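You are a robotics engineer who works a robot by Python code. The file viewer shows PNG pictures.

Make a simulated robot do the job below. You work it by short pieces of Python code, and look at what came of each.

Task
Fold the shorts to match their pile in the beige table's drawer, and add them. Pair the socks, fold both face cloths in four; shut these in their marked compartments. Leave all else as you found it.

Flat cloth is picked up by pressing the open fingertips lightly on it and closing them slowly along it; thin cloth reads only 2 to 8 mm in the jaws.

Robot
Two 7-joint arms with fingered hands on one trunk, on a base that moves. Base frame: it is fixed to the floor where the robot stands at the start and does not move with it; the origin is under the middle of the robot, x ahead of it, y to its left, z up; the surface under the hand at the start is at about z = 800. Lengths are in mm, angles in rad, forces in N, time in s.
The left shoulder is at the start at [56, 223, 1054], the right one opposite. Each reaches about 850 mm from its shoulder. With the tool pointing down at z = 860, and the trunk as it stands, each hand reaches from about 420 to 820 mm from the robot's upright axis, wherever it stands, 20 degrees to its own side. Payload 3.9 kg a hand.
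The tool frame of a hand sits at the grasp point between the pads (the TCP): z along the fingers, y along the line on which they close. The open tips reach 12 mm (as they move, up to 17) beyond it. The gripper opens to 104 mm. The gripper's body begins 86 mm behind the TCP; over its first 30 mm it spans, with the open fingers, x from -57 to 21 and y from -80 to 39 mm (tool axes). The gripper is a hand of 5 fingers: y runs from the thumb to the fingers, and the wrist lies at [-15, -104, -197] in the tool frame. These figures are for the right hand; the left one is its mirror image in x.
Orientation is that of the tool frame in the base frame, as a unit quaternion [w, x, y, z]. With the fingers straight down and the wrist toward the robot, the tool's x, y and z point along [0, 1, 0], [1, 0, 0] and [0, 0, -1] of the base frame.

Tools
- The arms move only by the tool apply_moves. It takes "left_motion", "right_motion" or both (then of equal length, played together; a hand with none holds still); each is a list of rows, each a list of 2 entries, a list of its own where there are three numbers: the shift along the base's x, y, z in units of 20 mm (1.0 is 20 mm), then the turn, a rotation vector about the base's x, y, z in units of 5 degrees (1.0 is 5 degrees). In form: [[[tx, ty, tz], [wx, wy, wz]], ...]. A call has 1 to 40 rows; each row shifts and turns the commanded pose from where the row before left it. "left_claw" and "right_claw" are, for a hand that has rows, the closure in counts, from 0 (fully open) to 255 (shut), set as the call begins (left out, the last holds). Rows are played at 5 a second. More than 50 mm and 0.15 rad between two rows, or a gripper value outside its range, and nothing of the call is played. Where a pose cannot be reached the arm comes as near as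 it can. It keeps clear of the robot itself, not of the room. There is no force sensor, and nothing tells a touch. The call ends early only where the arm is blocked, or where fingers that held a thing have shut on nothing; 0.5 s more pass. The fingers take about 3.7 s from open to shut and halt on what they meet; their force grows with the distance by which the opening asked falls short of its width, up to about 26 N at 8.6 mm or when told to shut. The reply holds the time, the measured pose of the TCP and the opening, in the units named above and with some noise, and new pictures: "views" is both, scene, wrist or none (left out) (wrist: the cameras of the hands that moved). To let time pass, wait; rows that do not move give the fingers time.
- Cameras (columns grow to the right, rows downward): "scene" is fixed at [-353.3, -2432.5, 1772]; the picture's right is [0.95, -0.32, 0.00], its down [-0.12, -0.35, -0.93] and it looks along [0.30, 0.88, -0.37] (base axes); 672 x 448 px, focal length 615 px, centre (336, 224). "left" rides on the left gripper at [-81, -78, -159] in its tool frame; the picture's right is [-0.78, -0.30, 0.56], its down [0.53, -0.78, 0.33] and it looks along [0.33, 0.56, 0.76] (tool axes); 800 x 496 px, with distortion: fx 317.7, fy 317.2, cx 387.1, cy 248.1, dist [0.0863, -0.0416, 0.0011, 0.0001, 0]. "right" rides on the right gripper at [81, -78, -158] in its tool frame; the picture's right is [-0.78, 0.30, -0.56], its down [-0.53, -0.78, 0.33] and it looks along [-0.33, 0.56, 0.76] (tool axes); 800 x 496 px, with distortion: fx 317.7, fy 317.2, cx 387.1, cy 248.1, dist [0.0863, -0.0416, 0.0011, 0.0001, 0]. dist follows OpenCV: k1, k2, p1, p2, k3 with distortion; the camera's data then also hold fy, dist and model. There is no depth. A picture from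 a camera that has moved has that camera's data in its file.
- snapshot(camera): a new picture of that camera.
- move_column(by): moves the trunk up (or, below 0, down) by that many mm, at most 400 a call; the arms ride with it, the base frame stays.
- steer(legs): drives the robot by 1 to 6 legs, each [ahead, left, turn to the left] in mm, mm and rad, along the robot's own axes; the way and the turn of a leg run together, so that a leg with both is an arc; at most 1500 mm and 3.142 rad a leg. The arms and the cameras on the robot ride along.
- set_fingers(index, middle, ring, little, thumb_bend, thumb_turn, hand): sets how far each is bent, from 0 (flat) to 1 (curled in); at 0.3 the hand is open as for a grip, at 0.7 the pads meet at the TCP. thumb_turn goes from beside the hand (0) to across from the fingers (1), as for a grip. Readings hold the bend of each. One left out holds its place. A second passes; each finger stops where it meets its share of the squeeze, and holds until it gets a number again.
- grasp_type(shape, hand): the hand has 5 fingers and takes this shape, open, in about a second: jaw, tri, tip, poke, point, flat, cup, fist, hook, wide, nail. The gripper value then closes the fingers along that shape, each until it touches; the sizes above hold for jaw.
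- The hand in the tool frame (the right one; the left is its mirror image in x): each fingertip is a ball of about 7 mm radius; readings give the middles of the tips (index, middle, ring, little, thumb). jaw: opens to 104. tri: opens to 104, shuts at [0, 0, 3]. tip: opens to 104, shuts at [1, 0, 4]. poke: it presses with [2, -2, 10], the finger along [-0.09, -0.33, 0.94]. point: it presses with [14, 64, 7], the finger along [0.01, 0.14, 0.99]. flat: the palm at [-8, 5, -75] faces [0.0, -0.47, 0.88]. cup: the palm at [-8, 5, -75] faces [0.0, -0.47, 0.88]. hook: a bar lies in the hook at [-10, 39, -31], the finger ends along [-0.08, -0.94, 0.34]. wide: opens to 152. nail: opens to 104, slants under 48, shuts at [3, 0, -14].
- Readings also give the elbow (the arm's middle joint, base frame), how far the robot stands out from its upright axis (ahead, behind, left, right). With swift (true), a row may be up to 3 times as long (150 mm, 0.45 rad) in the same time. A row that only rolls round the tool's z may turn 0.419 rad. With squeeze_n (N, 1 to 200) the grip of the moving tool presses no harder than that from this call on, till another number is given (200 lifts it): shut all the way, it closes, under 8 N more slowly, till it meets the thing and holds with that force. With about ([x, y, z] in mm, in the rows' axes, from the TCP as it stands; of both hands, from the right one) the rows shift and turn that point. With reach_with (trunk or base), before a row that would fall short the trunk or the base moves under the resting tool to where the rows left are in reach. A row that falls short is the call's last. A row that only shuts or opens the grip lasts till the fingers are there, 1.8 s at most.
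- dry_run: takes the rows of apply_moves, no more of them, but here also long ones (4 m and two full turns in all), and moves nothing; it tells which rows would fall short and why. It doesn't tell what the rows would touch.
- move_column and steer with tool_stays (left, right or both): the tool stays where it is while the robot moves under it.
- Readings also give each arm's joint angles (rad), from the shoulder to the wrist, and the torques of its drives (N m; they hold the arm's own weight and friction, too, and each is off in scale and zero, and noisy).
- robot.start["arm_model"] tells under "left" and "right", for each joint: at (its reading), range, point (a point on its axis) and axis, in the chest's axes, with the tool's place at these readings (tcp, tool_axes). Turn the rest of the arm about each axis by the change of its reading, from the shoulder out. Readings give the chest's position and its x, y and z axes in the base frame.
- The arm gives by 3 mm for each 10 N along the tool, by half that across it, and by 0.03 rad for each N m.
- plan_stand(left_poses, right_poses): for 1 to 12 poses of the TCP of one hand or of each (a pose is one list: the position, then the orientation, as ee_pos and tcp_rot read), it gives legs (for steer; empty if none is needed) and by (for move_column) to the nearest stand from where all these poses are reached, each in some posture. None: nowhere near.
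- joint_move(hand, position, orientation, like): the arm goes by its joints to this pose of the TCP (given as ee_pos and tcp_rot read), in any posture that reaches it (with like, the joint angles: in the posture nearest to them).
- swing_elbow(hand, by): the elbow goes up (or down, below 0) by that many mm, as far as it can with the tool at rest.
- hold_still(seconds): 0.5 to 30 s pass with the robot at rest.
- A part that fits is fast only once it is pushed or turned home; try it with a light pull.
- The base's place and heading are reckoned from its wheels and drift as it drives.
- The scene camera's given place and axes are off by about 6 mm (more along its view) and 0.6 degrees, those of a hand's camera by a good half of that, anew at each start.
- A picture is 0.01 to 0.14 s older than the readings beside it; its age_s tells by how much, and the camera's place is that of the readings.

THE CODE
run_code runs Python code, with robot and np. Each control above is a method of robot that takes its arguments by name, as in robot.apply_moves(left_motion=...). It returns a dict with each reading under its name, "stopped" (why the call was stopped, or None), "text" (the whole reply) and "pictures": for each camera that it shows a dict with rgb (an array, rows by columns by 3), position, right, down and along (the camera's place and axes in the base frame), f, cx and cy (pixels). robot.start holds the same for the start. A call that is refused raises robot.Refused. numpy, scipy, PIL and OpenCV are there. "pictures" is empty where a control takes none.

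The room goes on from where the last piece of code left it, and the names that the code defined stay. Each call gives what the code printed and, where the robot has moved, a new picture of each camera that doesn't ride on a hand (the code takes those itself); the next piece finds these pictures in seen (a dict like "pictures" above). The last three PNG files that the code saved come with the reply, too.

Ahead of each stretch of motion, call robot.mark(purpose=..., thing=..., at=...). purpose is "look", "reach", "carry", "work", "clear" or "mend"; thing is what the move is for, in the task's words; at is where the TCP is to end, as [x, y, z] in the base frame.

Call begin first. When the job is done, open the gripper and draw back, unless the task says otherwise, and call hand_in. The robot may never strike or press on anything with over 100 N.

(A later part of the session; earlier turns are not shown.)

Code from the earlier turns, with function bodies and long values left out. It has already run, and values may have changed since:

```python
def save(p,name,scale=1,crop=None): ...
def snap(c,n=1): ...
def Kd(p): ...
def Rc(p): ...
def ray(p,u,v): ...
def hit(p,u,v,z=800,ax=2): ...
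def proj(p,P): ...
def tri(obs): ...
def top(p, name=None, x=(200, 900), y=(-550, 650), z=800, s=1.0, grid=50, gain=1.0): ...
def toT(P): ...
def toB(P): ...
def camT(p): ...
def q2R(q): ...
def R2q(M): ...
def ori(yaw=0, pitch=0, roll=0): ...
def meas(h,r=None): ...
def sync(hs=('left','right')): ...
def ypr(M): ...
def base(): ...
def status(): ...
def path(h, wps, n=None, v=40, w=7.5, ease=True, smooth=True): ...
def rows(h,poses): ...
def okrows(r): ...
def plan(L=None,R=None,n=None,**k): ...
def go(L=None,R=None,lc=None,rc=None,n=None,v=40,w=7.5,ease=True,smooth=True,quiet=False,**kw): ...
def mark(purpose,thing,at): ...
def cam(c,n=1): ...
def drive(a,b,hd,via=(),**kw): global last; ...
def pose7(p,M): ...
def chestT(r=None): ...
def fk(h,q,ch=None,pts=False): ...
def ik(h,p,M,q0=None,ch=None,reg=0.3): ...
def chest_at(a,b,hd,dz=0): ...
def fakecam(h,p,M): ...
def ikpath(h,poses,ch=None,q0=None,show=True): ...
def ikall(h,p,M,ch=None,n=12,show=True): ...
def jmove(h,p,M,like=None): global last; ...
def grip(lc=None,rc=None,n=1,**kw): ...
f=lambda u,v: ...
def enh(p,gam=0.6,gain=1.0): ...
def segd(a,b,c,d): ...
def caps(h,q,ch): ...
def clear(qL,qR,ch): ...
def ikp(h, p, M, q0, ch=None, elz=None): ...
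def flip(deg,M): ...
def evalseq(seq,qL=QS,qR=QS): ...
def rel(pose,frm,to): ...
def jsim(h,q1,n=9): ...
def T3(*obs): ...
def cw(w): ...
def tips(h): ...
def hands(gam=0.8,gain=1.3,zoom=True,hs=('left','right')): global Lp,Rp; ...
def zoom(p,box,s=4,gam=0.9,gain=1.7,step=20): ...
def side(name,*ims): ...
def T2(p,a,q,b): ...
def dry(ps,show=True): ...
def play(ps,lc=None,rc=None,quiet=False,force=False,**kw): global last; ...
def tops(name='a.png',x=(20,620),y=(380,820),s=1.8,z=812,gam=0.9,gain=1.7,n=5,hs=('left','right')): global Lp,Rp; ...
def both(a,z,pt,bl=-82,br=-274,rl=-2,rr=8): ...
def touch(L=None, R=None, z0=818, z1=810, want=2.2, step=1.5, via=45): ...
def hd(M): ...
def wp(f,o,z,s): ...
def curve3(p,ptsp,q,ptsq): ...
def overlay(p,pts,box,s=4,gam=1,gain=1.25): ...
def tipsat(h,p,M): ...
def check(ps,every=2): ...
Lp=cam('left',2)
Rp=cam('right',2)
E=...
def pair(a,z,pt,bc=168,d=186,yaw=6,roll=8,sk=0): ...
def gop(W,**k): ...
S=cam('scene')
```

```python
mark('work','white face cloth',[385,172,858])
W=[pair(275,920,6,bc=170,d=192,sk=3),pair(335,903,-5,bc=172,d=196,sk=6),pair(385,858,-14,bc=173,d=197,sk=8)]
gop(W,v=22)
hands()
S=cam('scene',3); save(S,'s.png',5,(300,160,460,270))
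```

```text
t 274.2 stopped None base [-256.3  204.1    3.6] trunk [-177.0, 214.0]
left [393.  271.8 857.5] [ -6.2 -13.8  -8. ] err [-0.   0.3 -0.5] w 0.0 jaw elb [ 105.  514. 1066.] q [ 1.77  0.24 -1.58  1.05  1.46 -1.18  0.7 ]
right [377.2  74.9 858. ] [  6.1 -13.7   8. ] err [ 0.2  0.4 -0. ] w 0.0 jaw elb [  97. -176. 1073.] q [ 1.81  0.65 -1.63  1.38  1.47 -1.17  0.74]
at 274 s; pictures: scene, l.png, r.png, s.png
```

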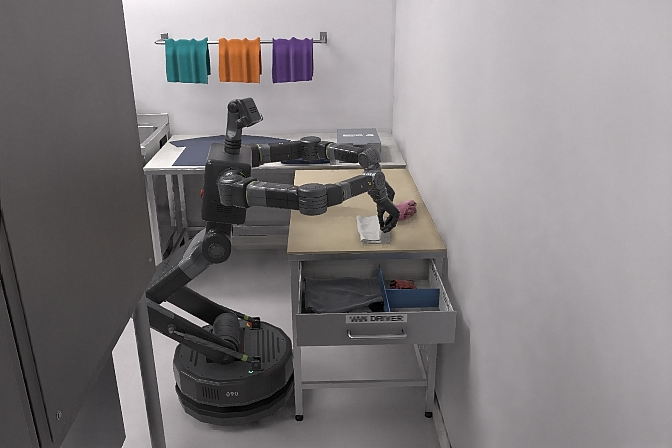

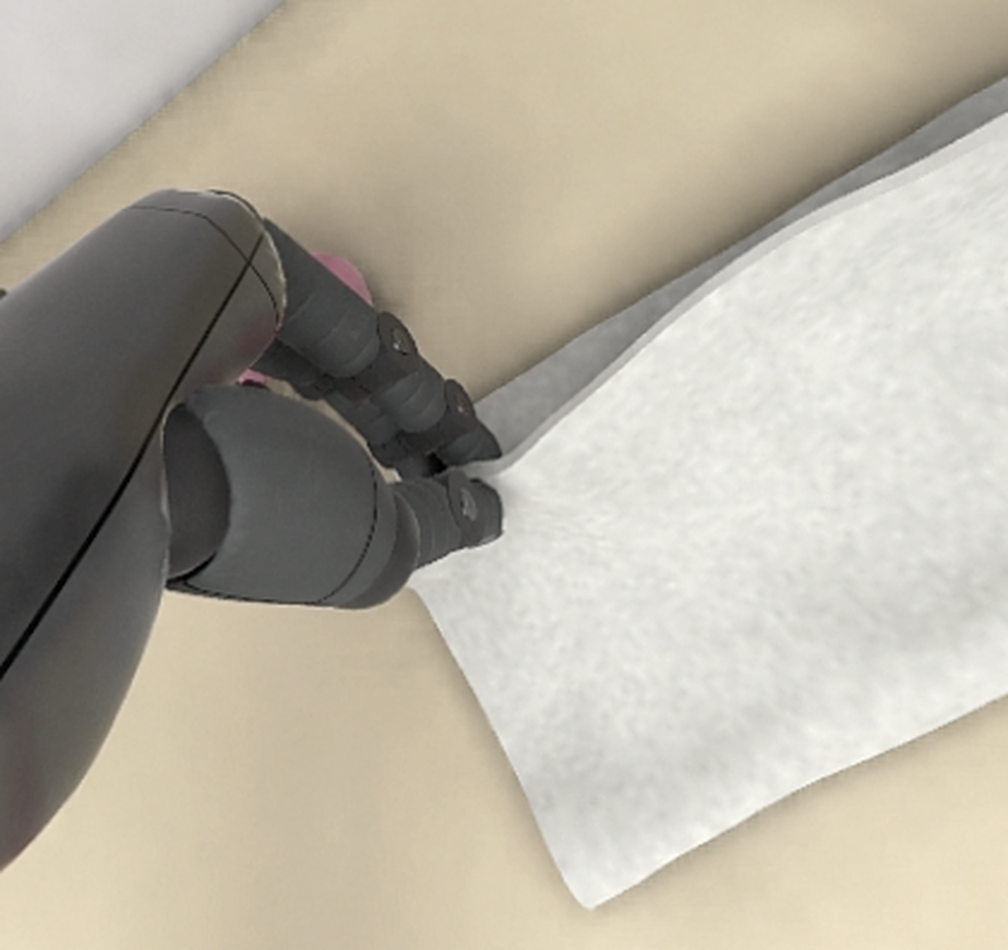

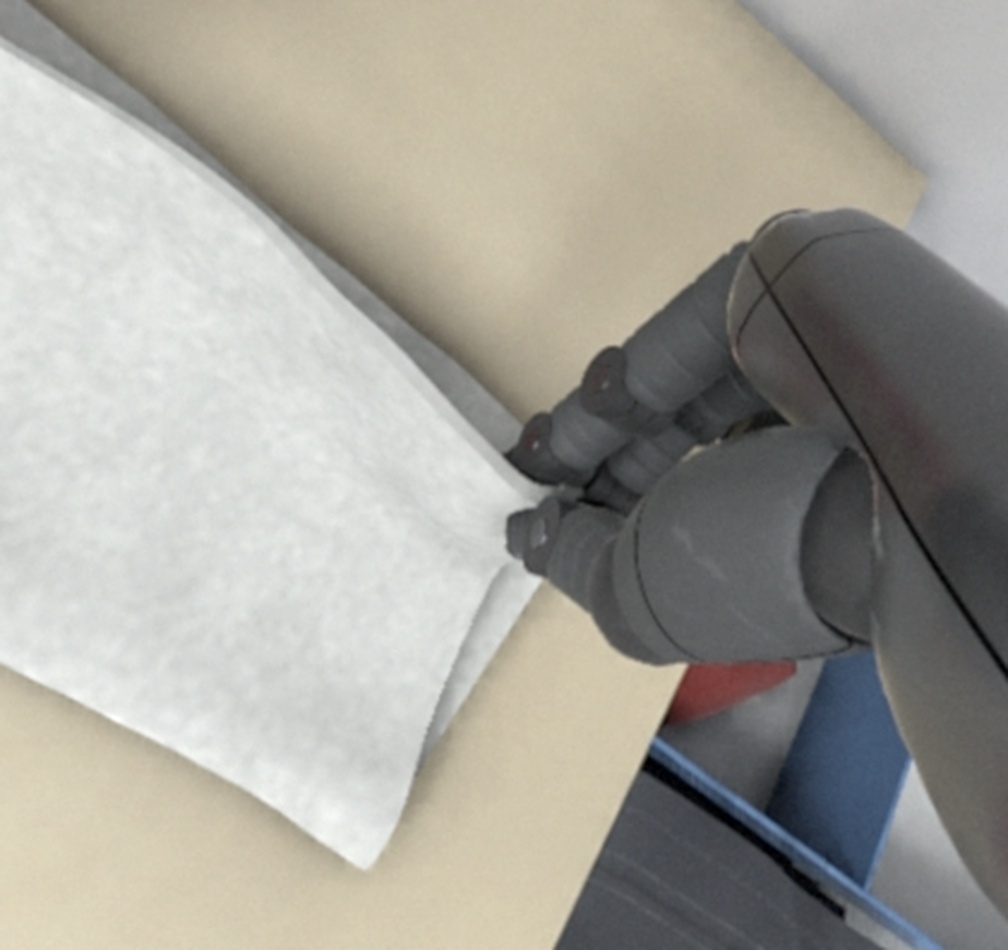

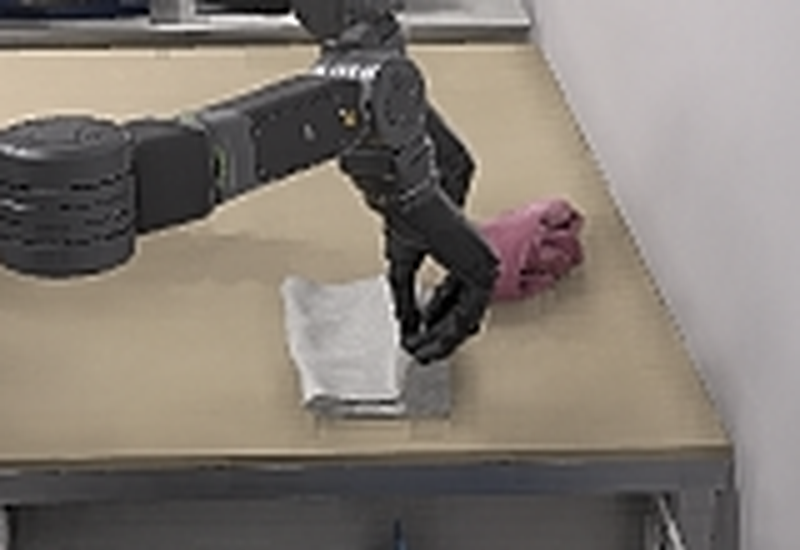

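```python
tops('a.png',x=(240,480),y=(0,350),s=2.6,z=804,gain=1.0,gam=1.0)
save(Lp,'l.png',1.5); save(Rp,'r.png',1.5)
```

```text
at 274 s; pictures: a.png, l.png, r.png
```

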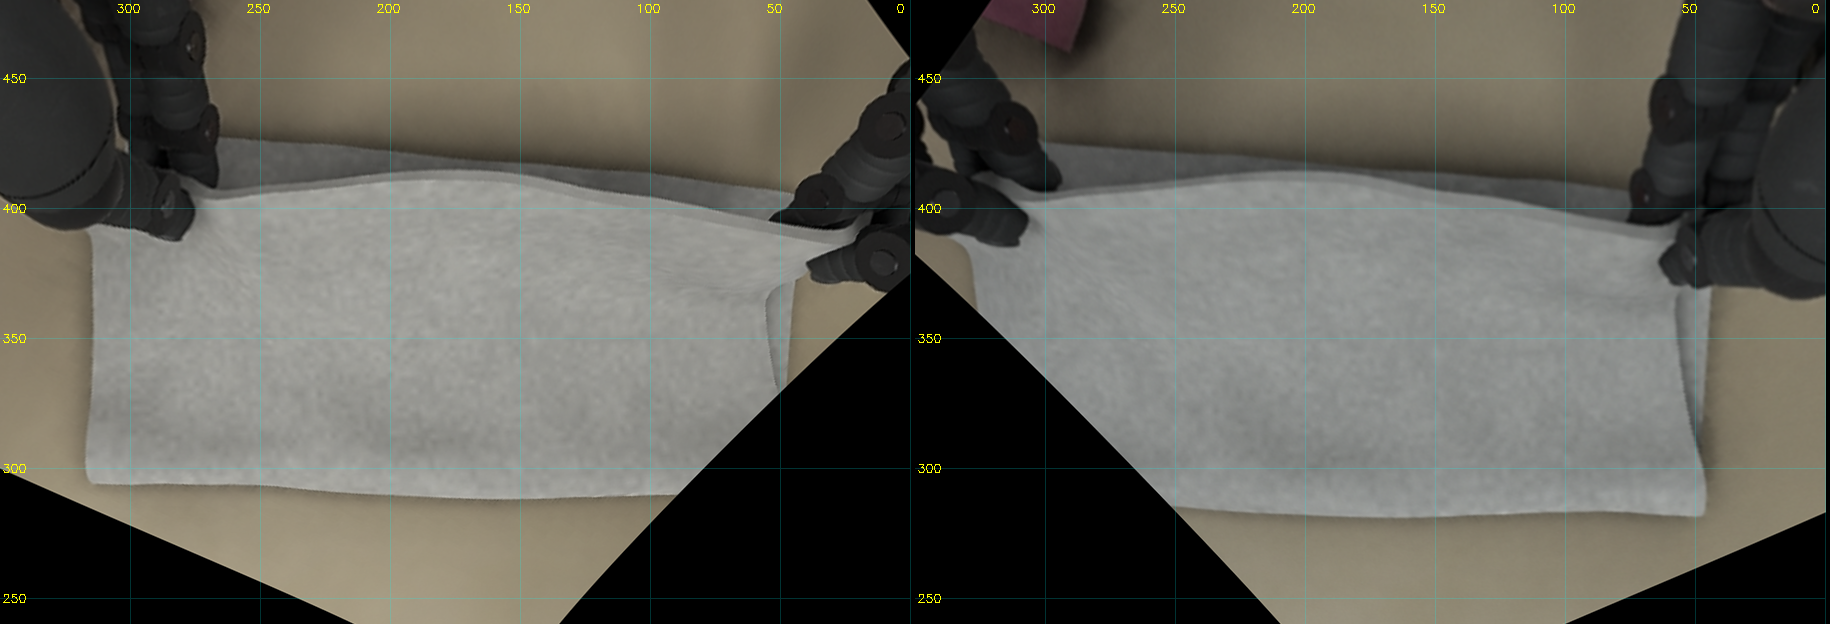

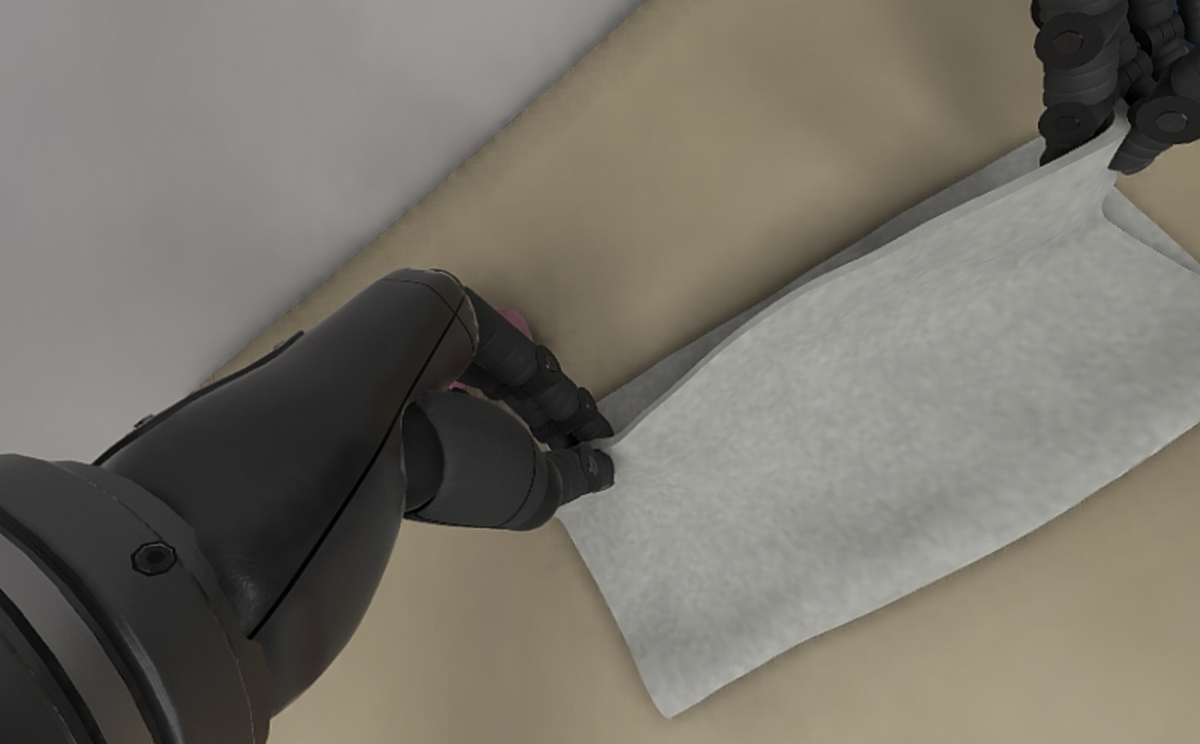

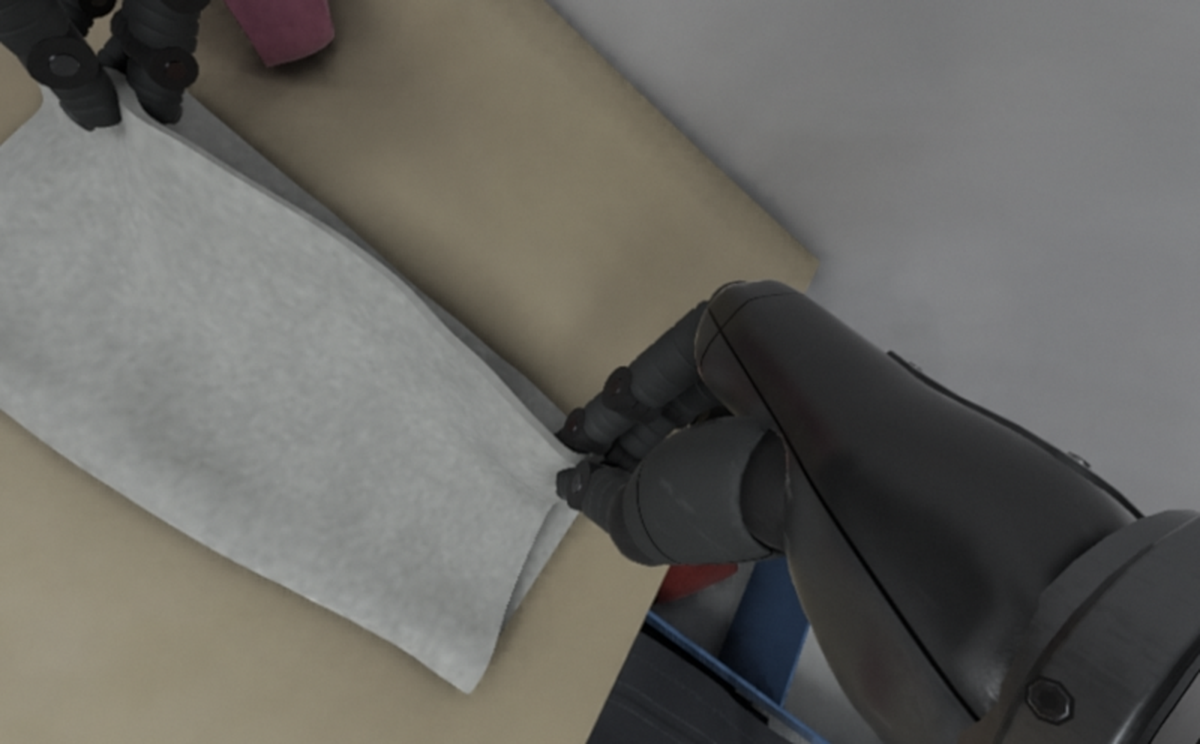

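```python
mark('work','white face cloth',[405,166,826])
go(L=[([413,267,826],ori(-6,-17,-8))],R=[([395,66,826],ori(6,-22,8))],v=14)
tops('a.png',x=(240,480),y=(0,350),s=2.6,z=806,gain=1.0,gam=1.0)
save(Lp,'l.png',1.5); save(Rp,'r.png',1.5)
```

```text
t 275.9 stopped None base [-256.3  204.1    3.6] trunk [-177.0, 214.0]
left [413.7 267.  824.9] [ -5.8 -16.8  -8.1] err [ 0.7  0.  -1.1] w 0.0 jaw elb [ 112.  474. 1046.] q [ 1.71  0.12 -1.56  0.79  1.49 -1.18  0.55]
right [395.2  66.2 825.8] [  6.  -22.    7.9] err [ 0.2  0.2 -0.2] w 0.0 jaw elb [ 115. -139. 1055.] q [ 1.74  0.52 -1.61  1.09  1.58 -1.24  0.54]
at 276 s; pictures: scene, a.png, l.png, r.png
```

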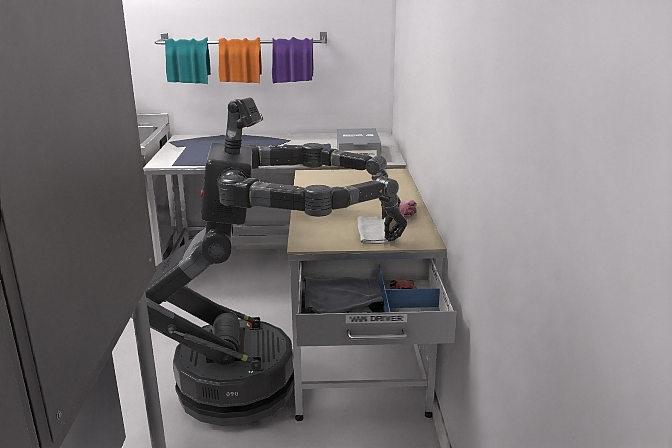

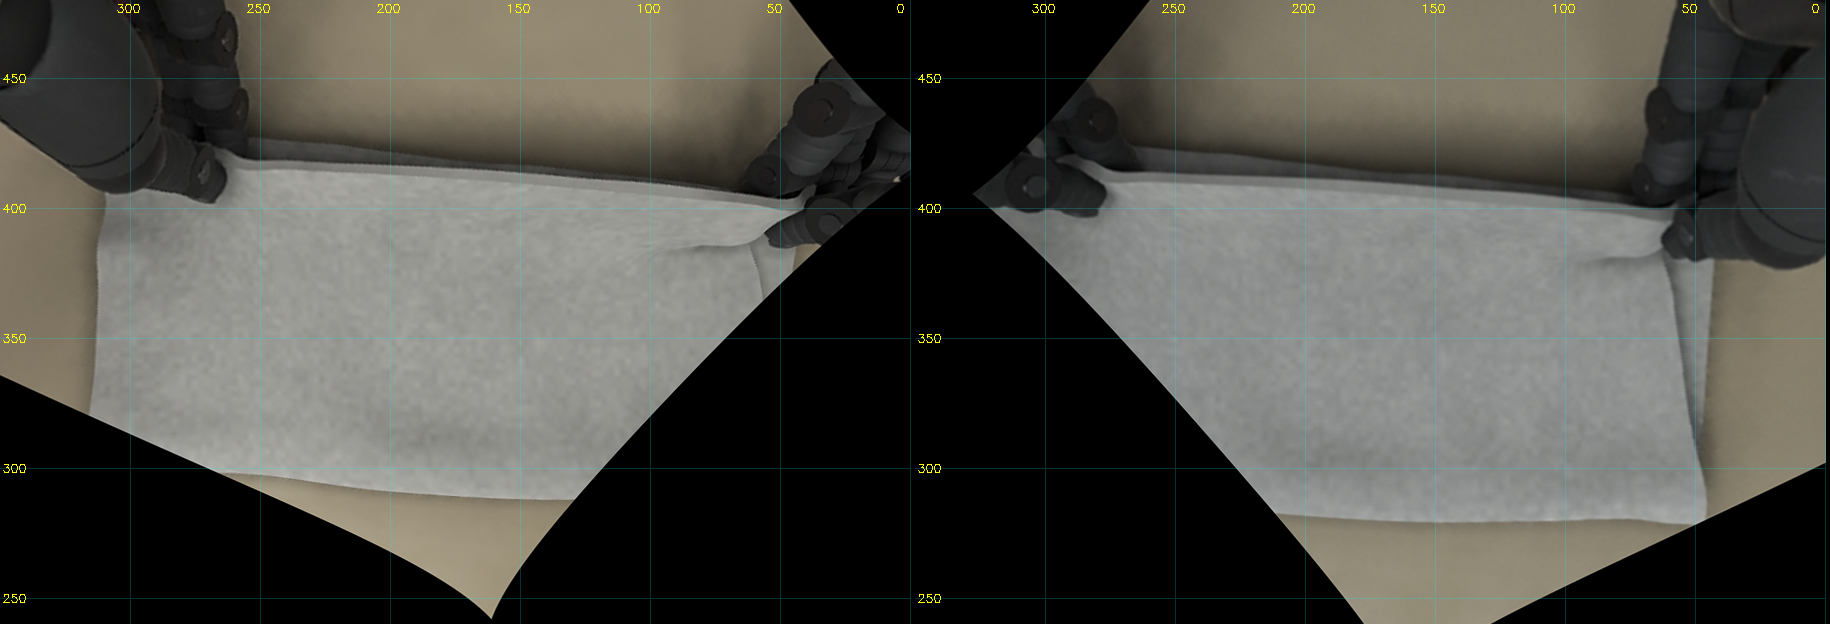

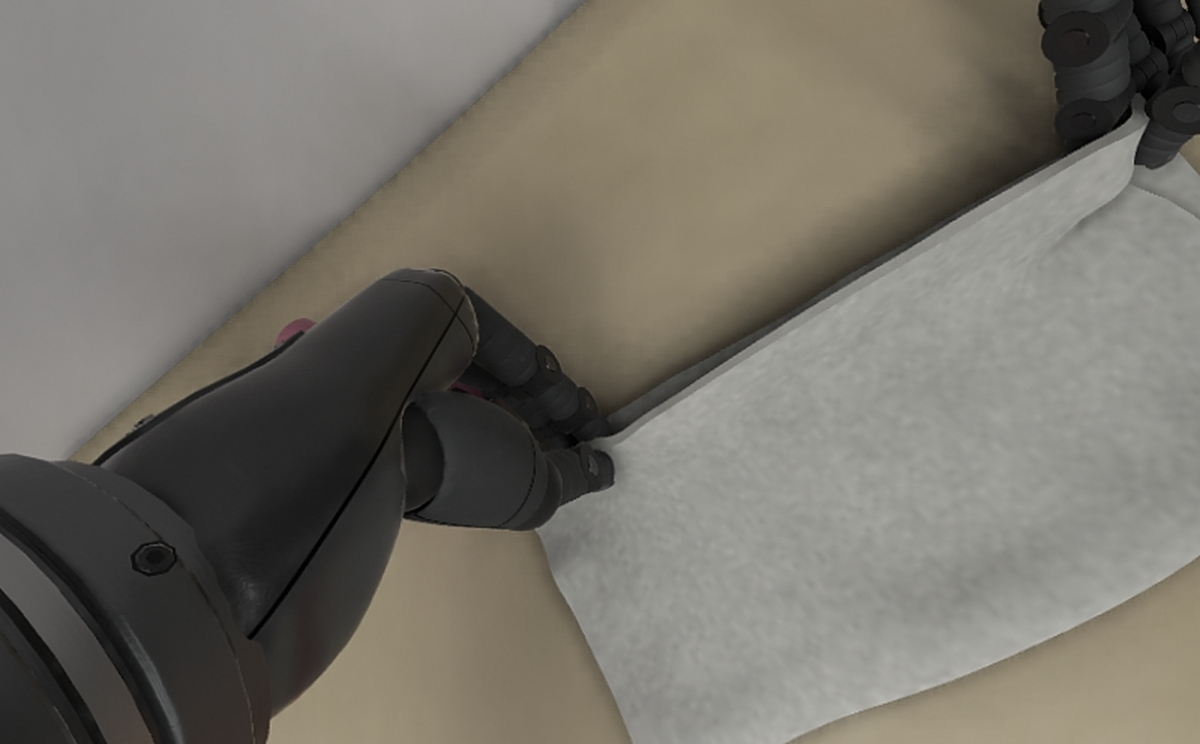

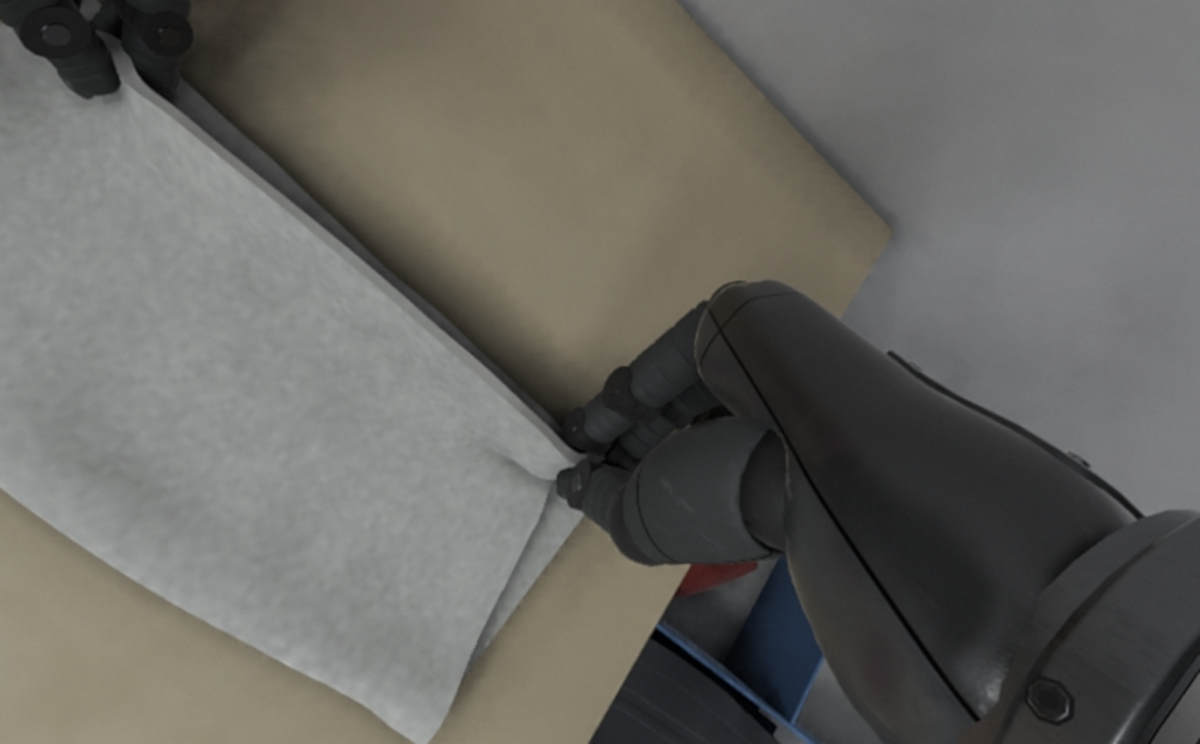

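```python
mark('work','white face cloth',[405,156,826])
go(L=[([405,257,848],ori(-6,-17,-8)),([416,258,825],ori(-6,-17,-8))],R=[([381,52,856],ori(6,-22,8)),([396,53,826],ori(6,-24,8))],v=12)
tops('a.png',x=(240,480),y=(0,350),s=2.6,z=806,gain=1.0,gam=1.0)
save(Lp,'l.png',1.5); save(Rp,'r.png',1.5)
```

```text
t 278.0 stopped None base [-256.3  204.1    3.6] trunk [-177.0, 214.0]
left [416.3 258.  824.6] [ -6.  -17.   -7.9] err [ 0.3 -0.  -0.4] w 0.0 jaw elb [ 114.  461. 1044.] q [ 1.71  0.08 -1.54  0.74  1.48 -1.19  0.53]
right [396.4  53.7 826. ] [  6.1 -24.    7.8] err [ 0.4  0.7 -0. ] w 0.0 jaw elb [ 117. -138. 1057.] q [ 1.75  0.52 -1.63  1.03  1.63 -1.27  0.48]
at 278 s; pictures: scene, a.png, l.png, r.png
```

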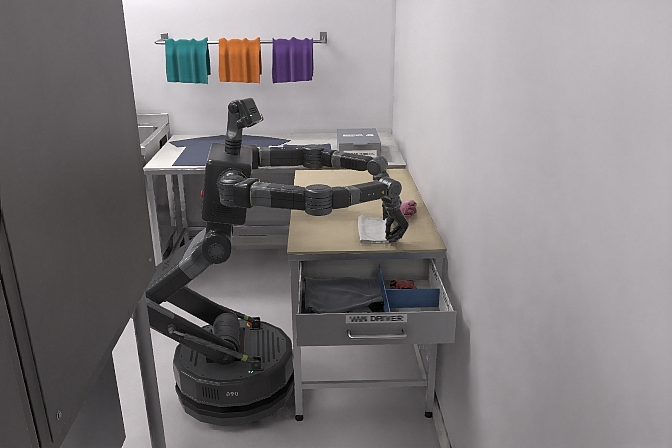

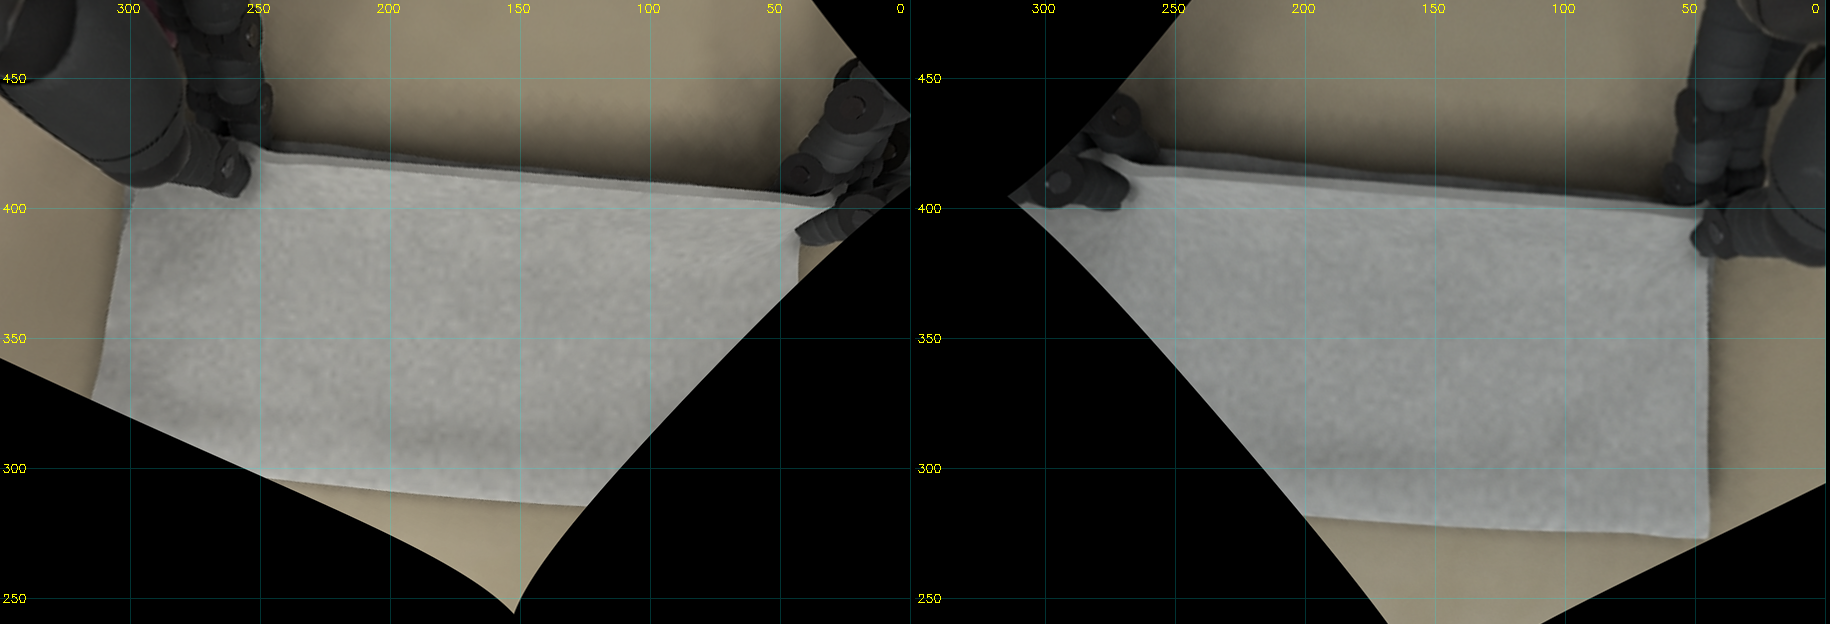

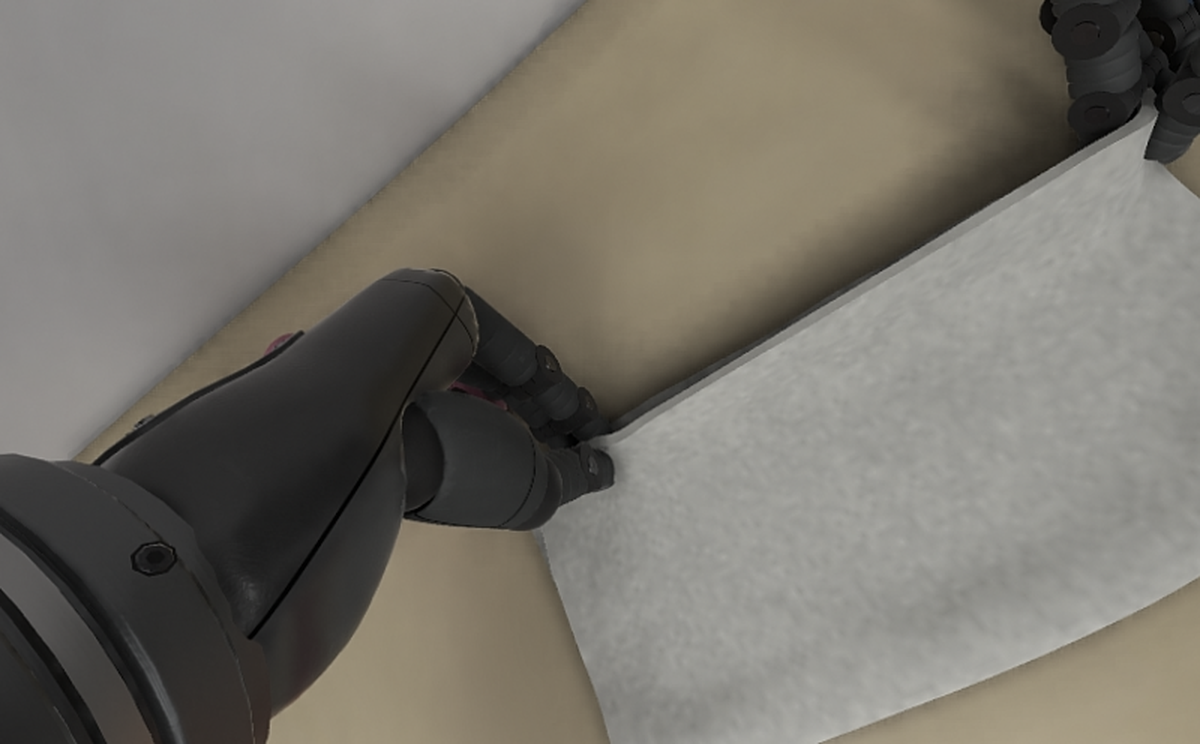

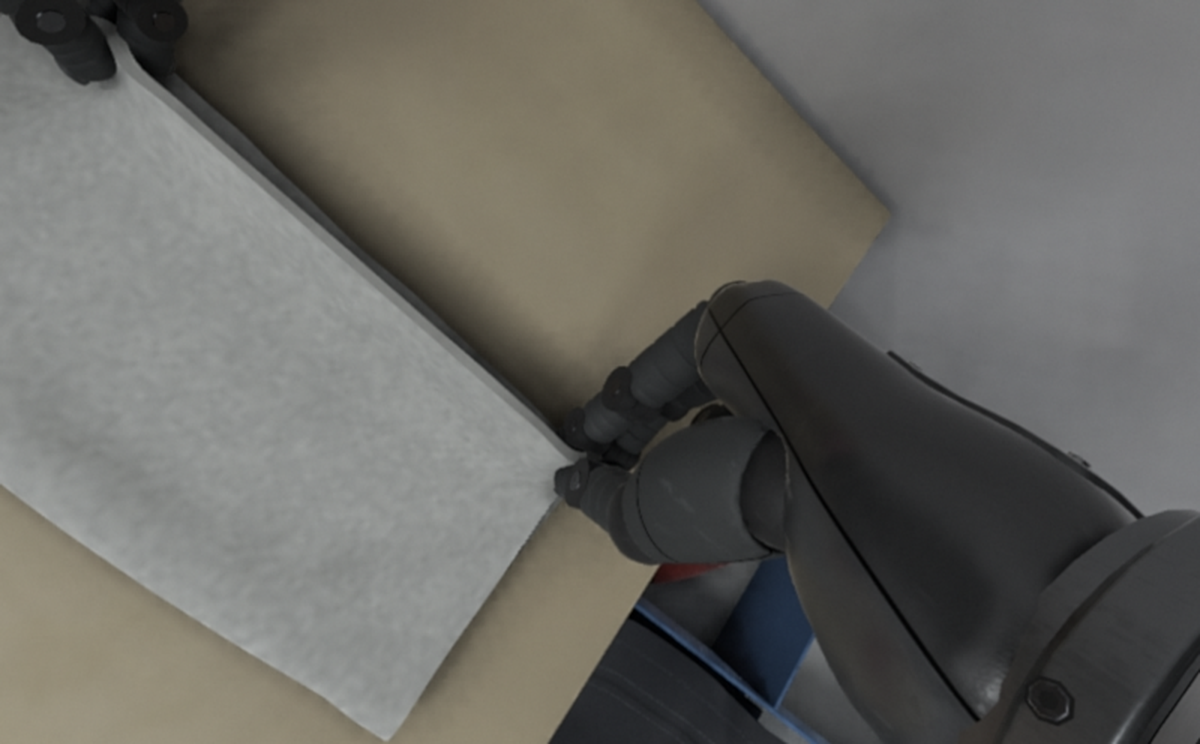

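```python
mark('clear','white face cloth',[425,156,870])
go(L=[([423,258,828],ori(-6,-15,-8))],R=[([403,53,829],ori(6,-20,8))],lc=cw(42),rc=cw(42),n=6,quiet=True)
go(L=[([432,262,850],ori(-6,-8,-8)),([400,300,905],ori(-6,5,-8))],R=[([412,53,852],ori(6,-12,8)),([385,70,905],ori(25,0,5))],v=25)
tops('a.png',x=(240,480),y=(0,350),s=2.6,z=808,gain=1.0,gam=1.0)
save(Lp,'l.png',1.5); save(Rp,'r.png',1.5)
```

```text
t 281.2 stopped None base [-256.3  204.1    3.6] trunk [-177.0, 214.0]
left [399.2 300.3 904.1] [-6.1  4.8 -7.9] err [-0.8  0.3 -0.9] w 40.3 jaw elb [  79.  581. 1085.] q [ 1.84  0.46 -1.62  1.44  1.16 -1.01  1.  ]
right [385.7  70.4 904.4] [24.8  0.1  5.2] err [ 0.7  0.4 -0.6] w 41.6 jaw elb [  77. -206. 1079.] q [ 1.84  0.76 -1.57  1.49  1.46 -1.01  0.44]
at 281 s; pictures: scene, a.png, l.png, r.png
```

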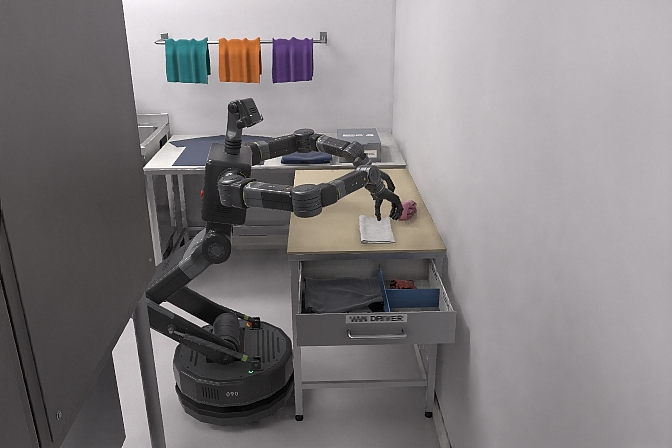

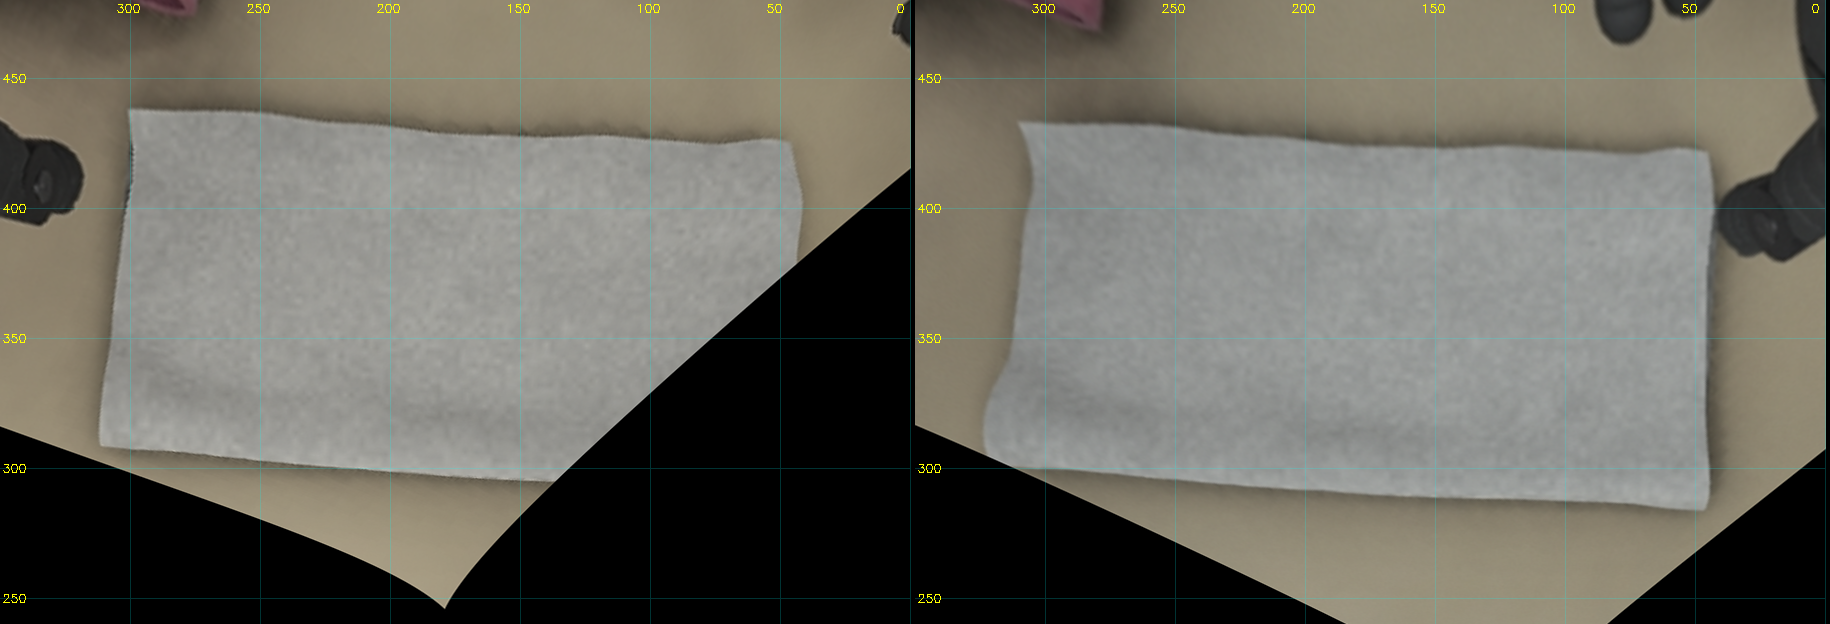

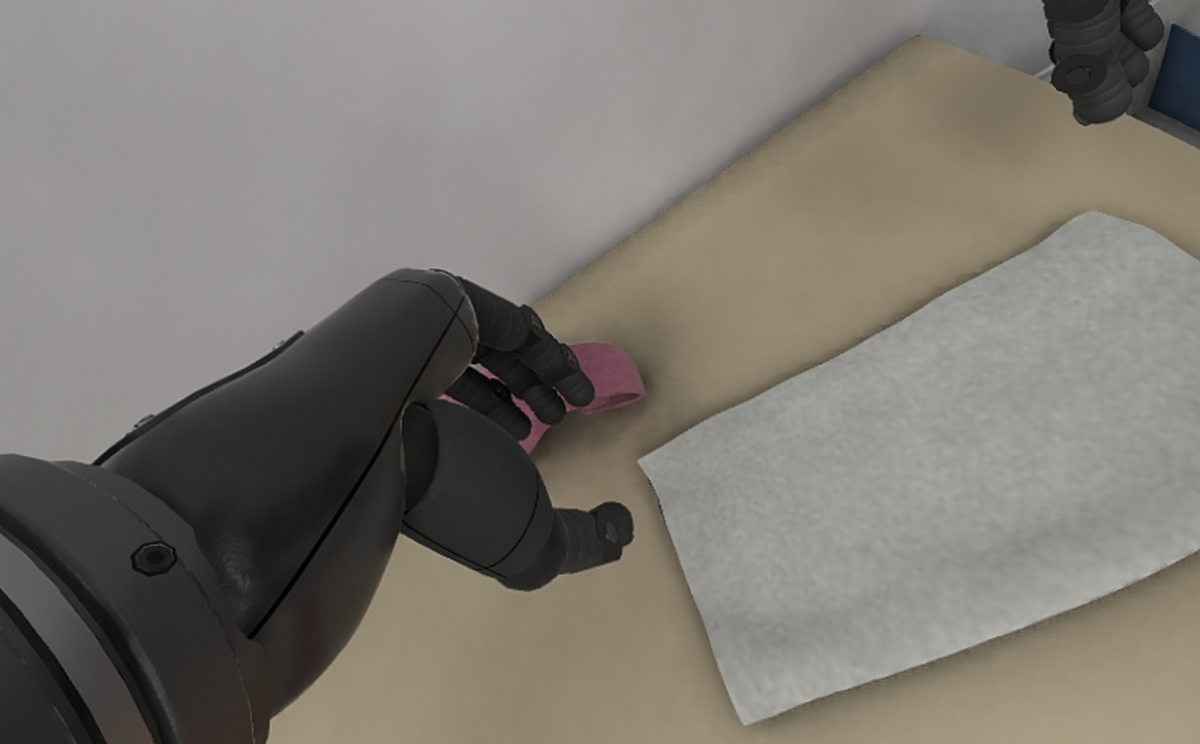

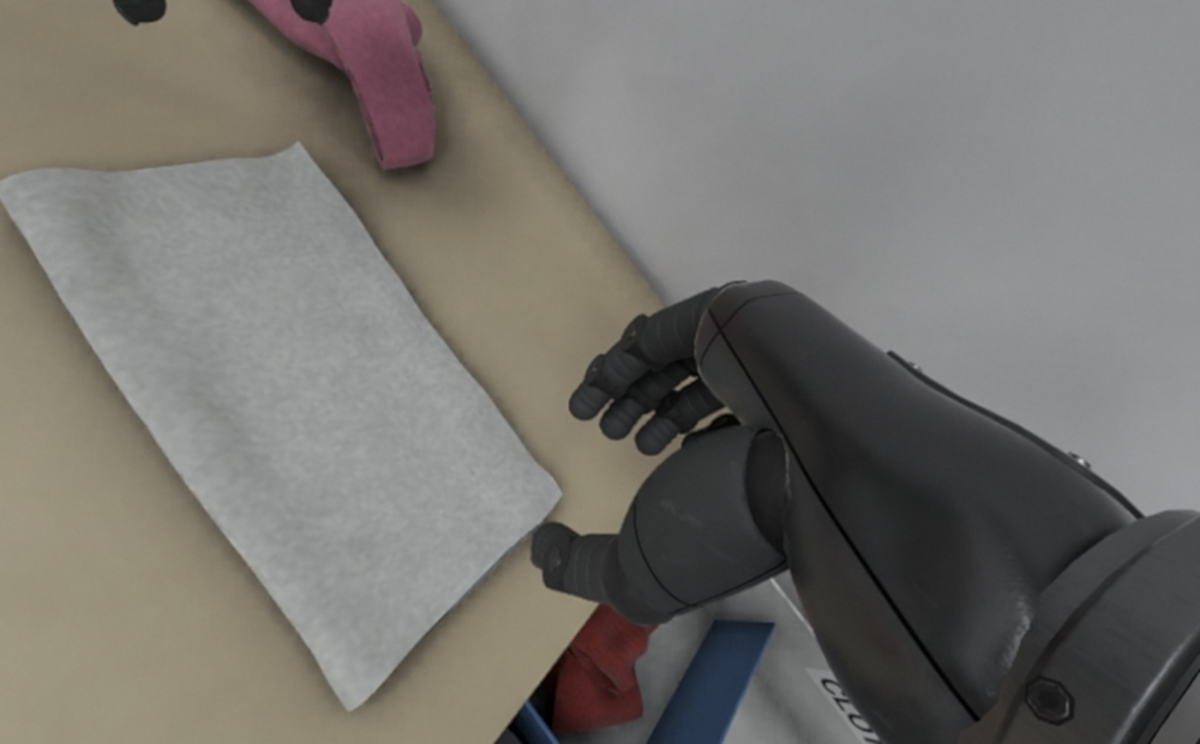

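```python
s=1/1.5
print(T2(Lp,(638*s,460*s),Rp,(298*s,142*s)), T2(Lp,(1092*s,211*s),Rp,(561*s,492*s)), T2(Lp,(745*s,723*s),Rp,(2*s,182*s)))
print(hit(Rp,350*s,710*s,812),hit(Lp,745*s,723*s,812),hit(Lp,638*s,460*s,808),hit(Rp,561*s,492*s,806))
```

```text
(array([425.7, 296.3, 825.3]), np.float64(2.6)) (array([424.2,  45.6, 805.7]), np.float64(1.3)) (array([306.2, 307. , 824.4]), np.float64(4.8))
[284.71205871  46.99388905 812.        ] [308.92097433 309.7459805  812.        ] [437.52254806 299.70489413 808.        ] [422.68911546  45.83393603 806.        ]
at 281 s; pictures: none, as the robot has not moved
```

```python
ps=plan(L=[([400,420,930],ori(-6,8,-8)),([390,520,935],ori(-10,10,-8))],R=[([368,140,890],ori(62,0,0)),([359,175,845],ori(87,0,0))],v=32)
check(ps)
mark('reach','white face cloth',[359,175,845])
play(ps,lc=cw(60),rc=cw(56))
tops('a.png',x=(240,480),y=(0,350),s=2.6,z=810,gain=1.0,gam=1.0)
save(Lp,'l.png',1.5); save(Rp,'r.png',1.5); print(tips('right'))
```

```text
min clearance (115, 'cam', 'cam')
t 284.6 stopped None base [-256.3  204.1    3.6] trunk [-177.0, 214.0]
left [389.4 520.  934.3] [-9.9  9.7 -8.1] err [-0.6 -0.  -0.7] w 60.6 jaw elb [ -19.  699. 1076.] q [ 1.84  0.93 -1.55  1.46  1.46 -0.87  0.4 ]
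right [359.3 175.2 844.7] [86.9 -0.   0. ] err [ 0.3  0.2 -0.3] w 55.9 jaw elb [ 124. -113. 1023.] q [ 1.62  0.44 -1.38  1.1   1.9  -1.21 -0.88]
[[355.57491195 209.74975274 841.2       ]
 [372.27723492 209.33453283 841.1       ]
 [388.52539937 207.94271677 845.2       ]
 [404.21698662 209.18533078 856.7       ]
 [357.76018239 140.02547725 841.8       ]]
at 285 s; pictures: scene, a.png, l.png, r.png
```

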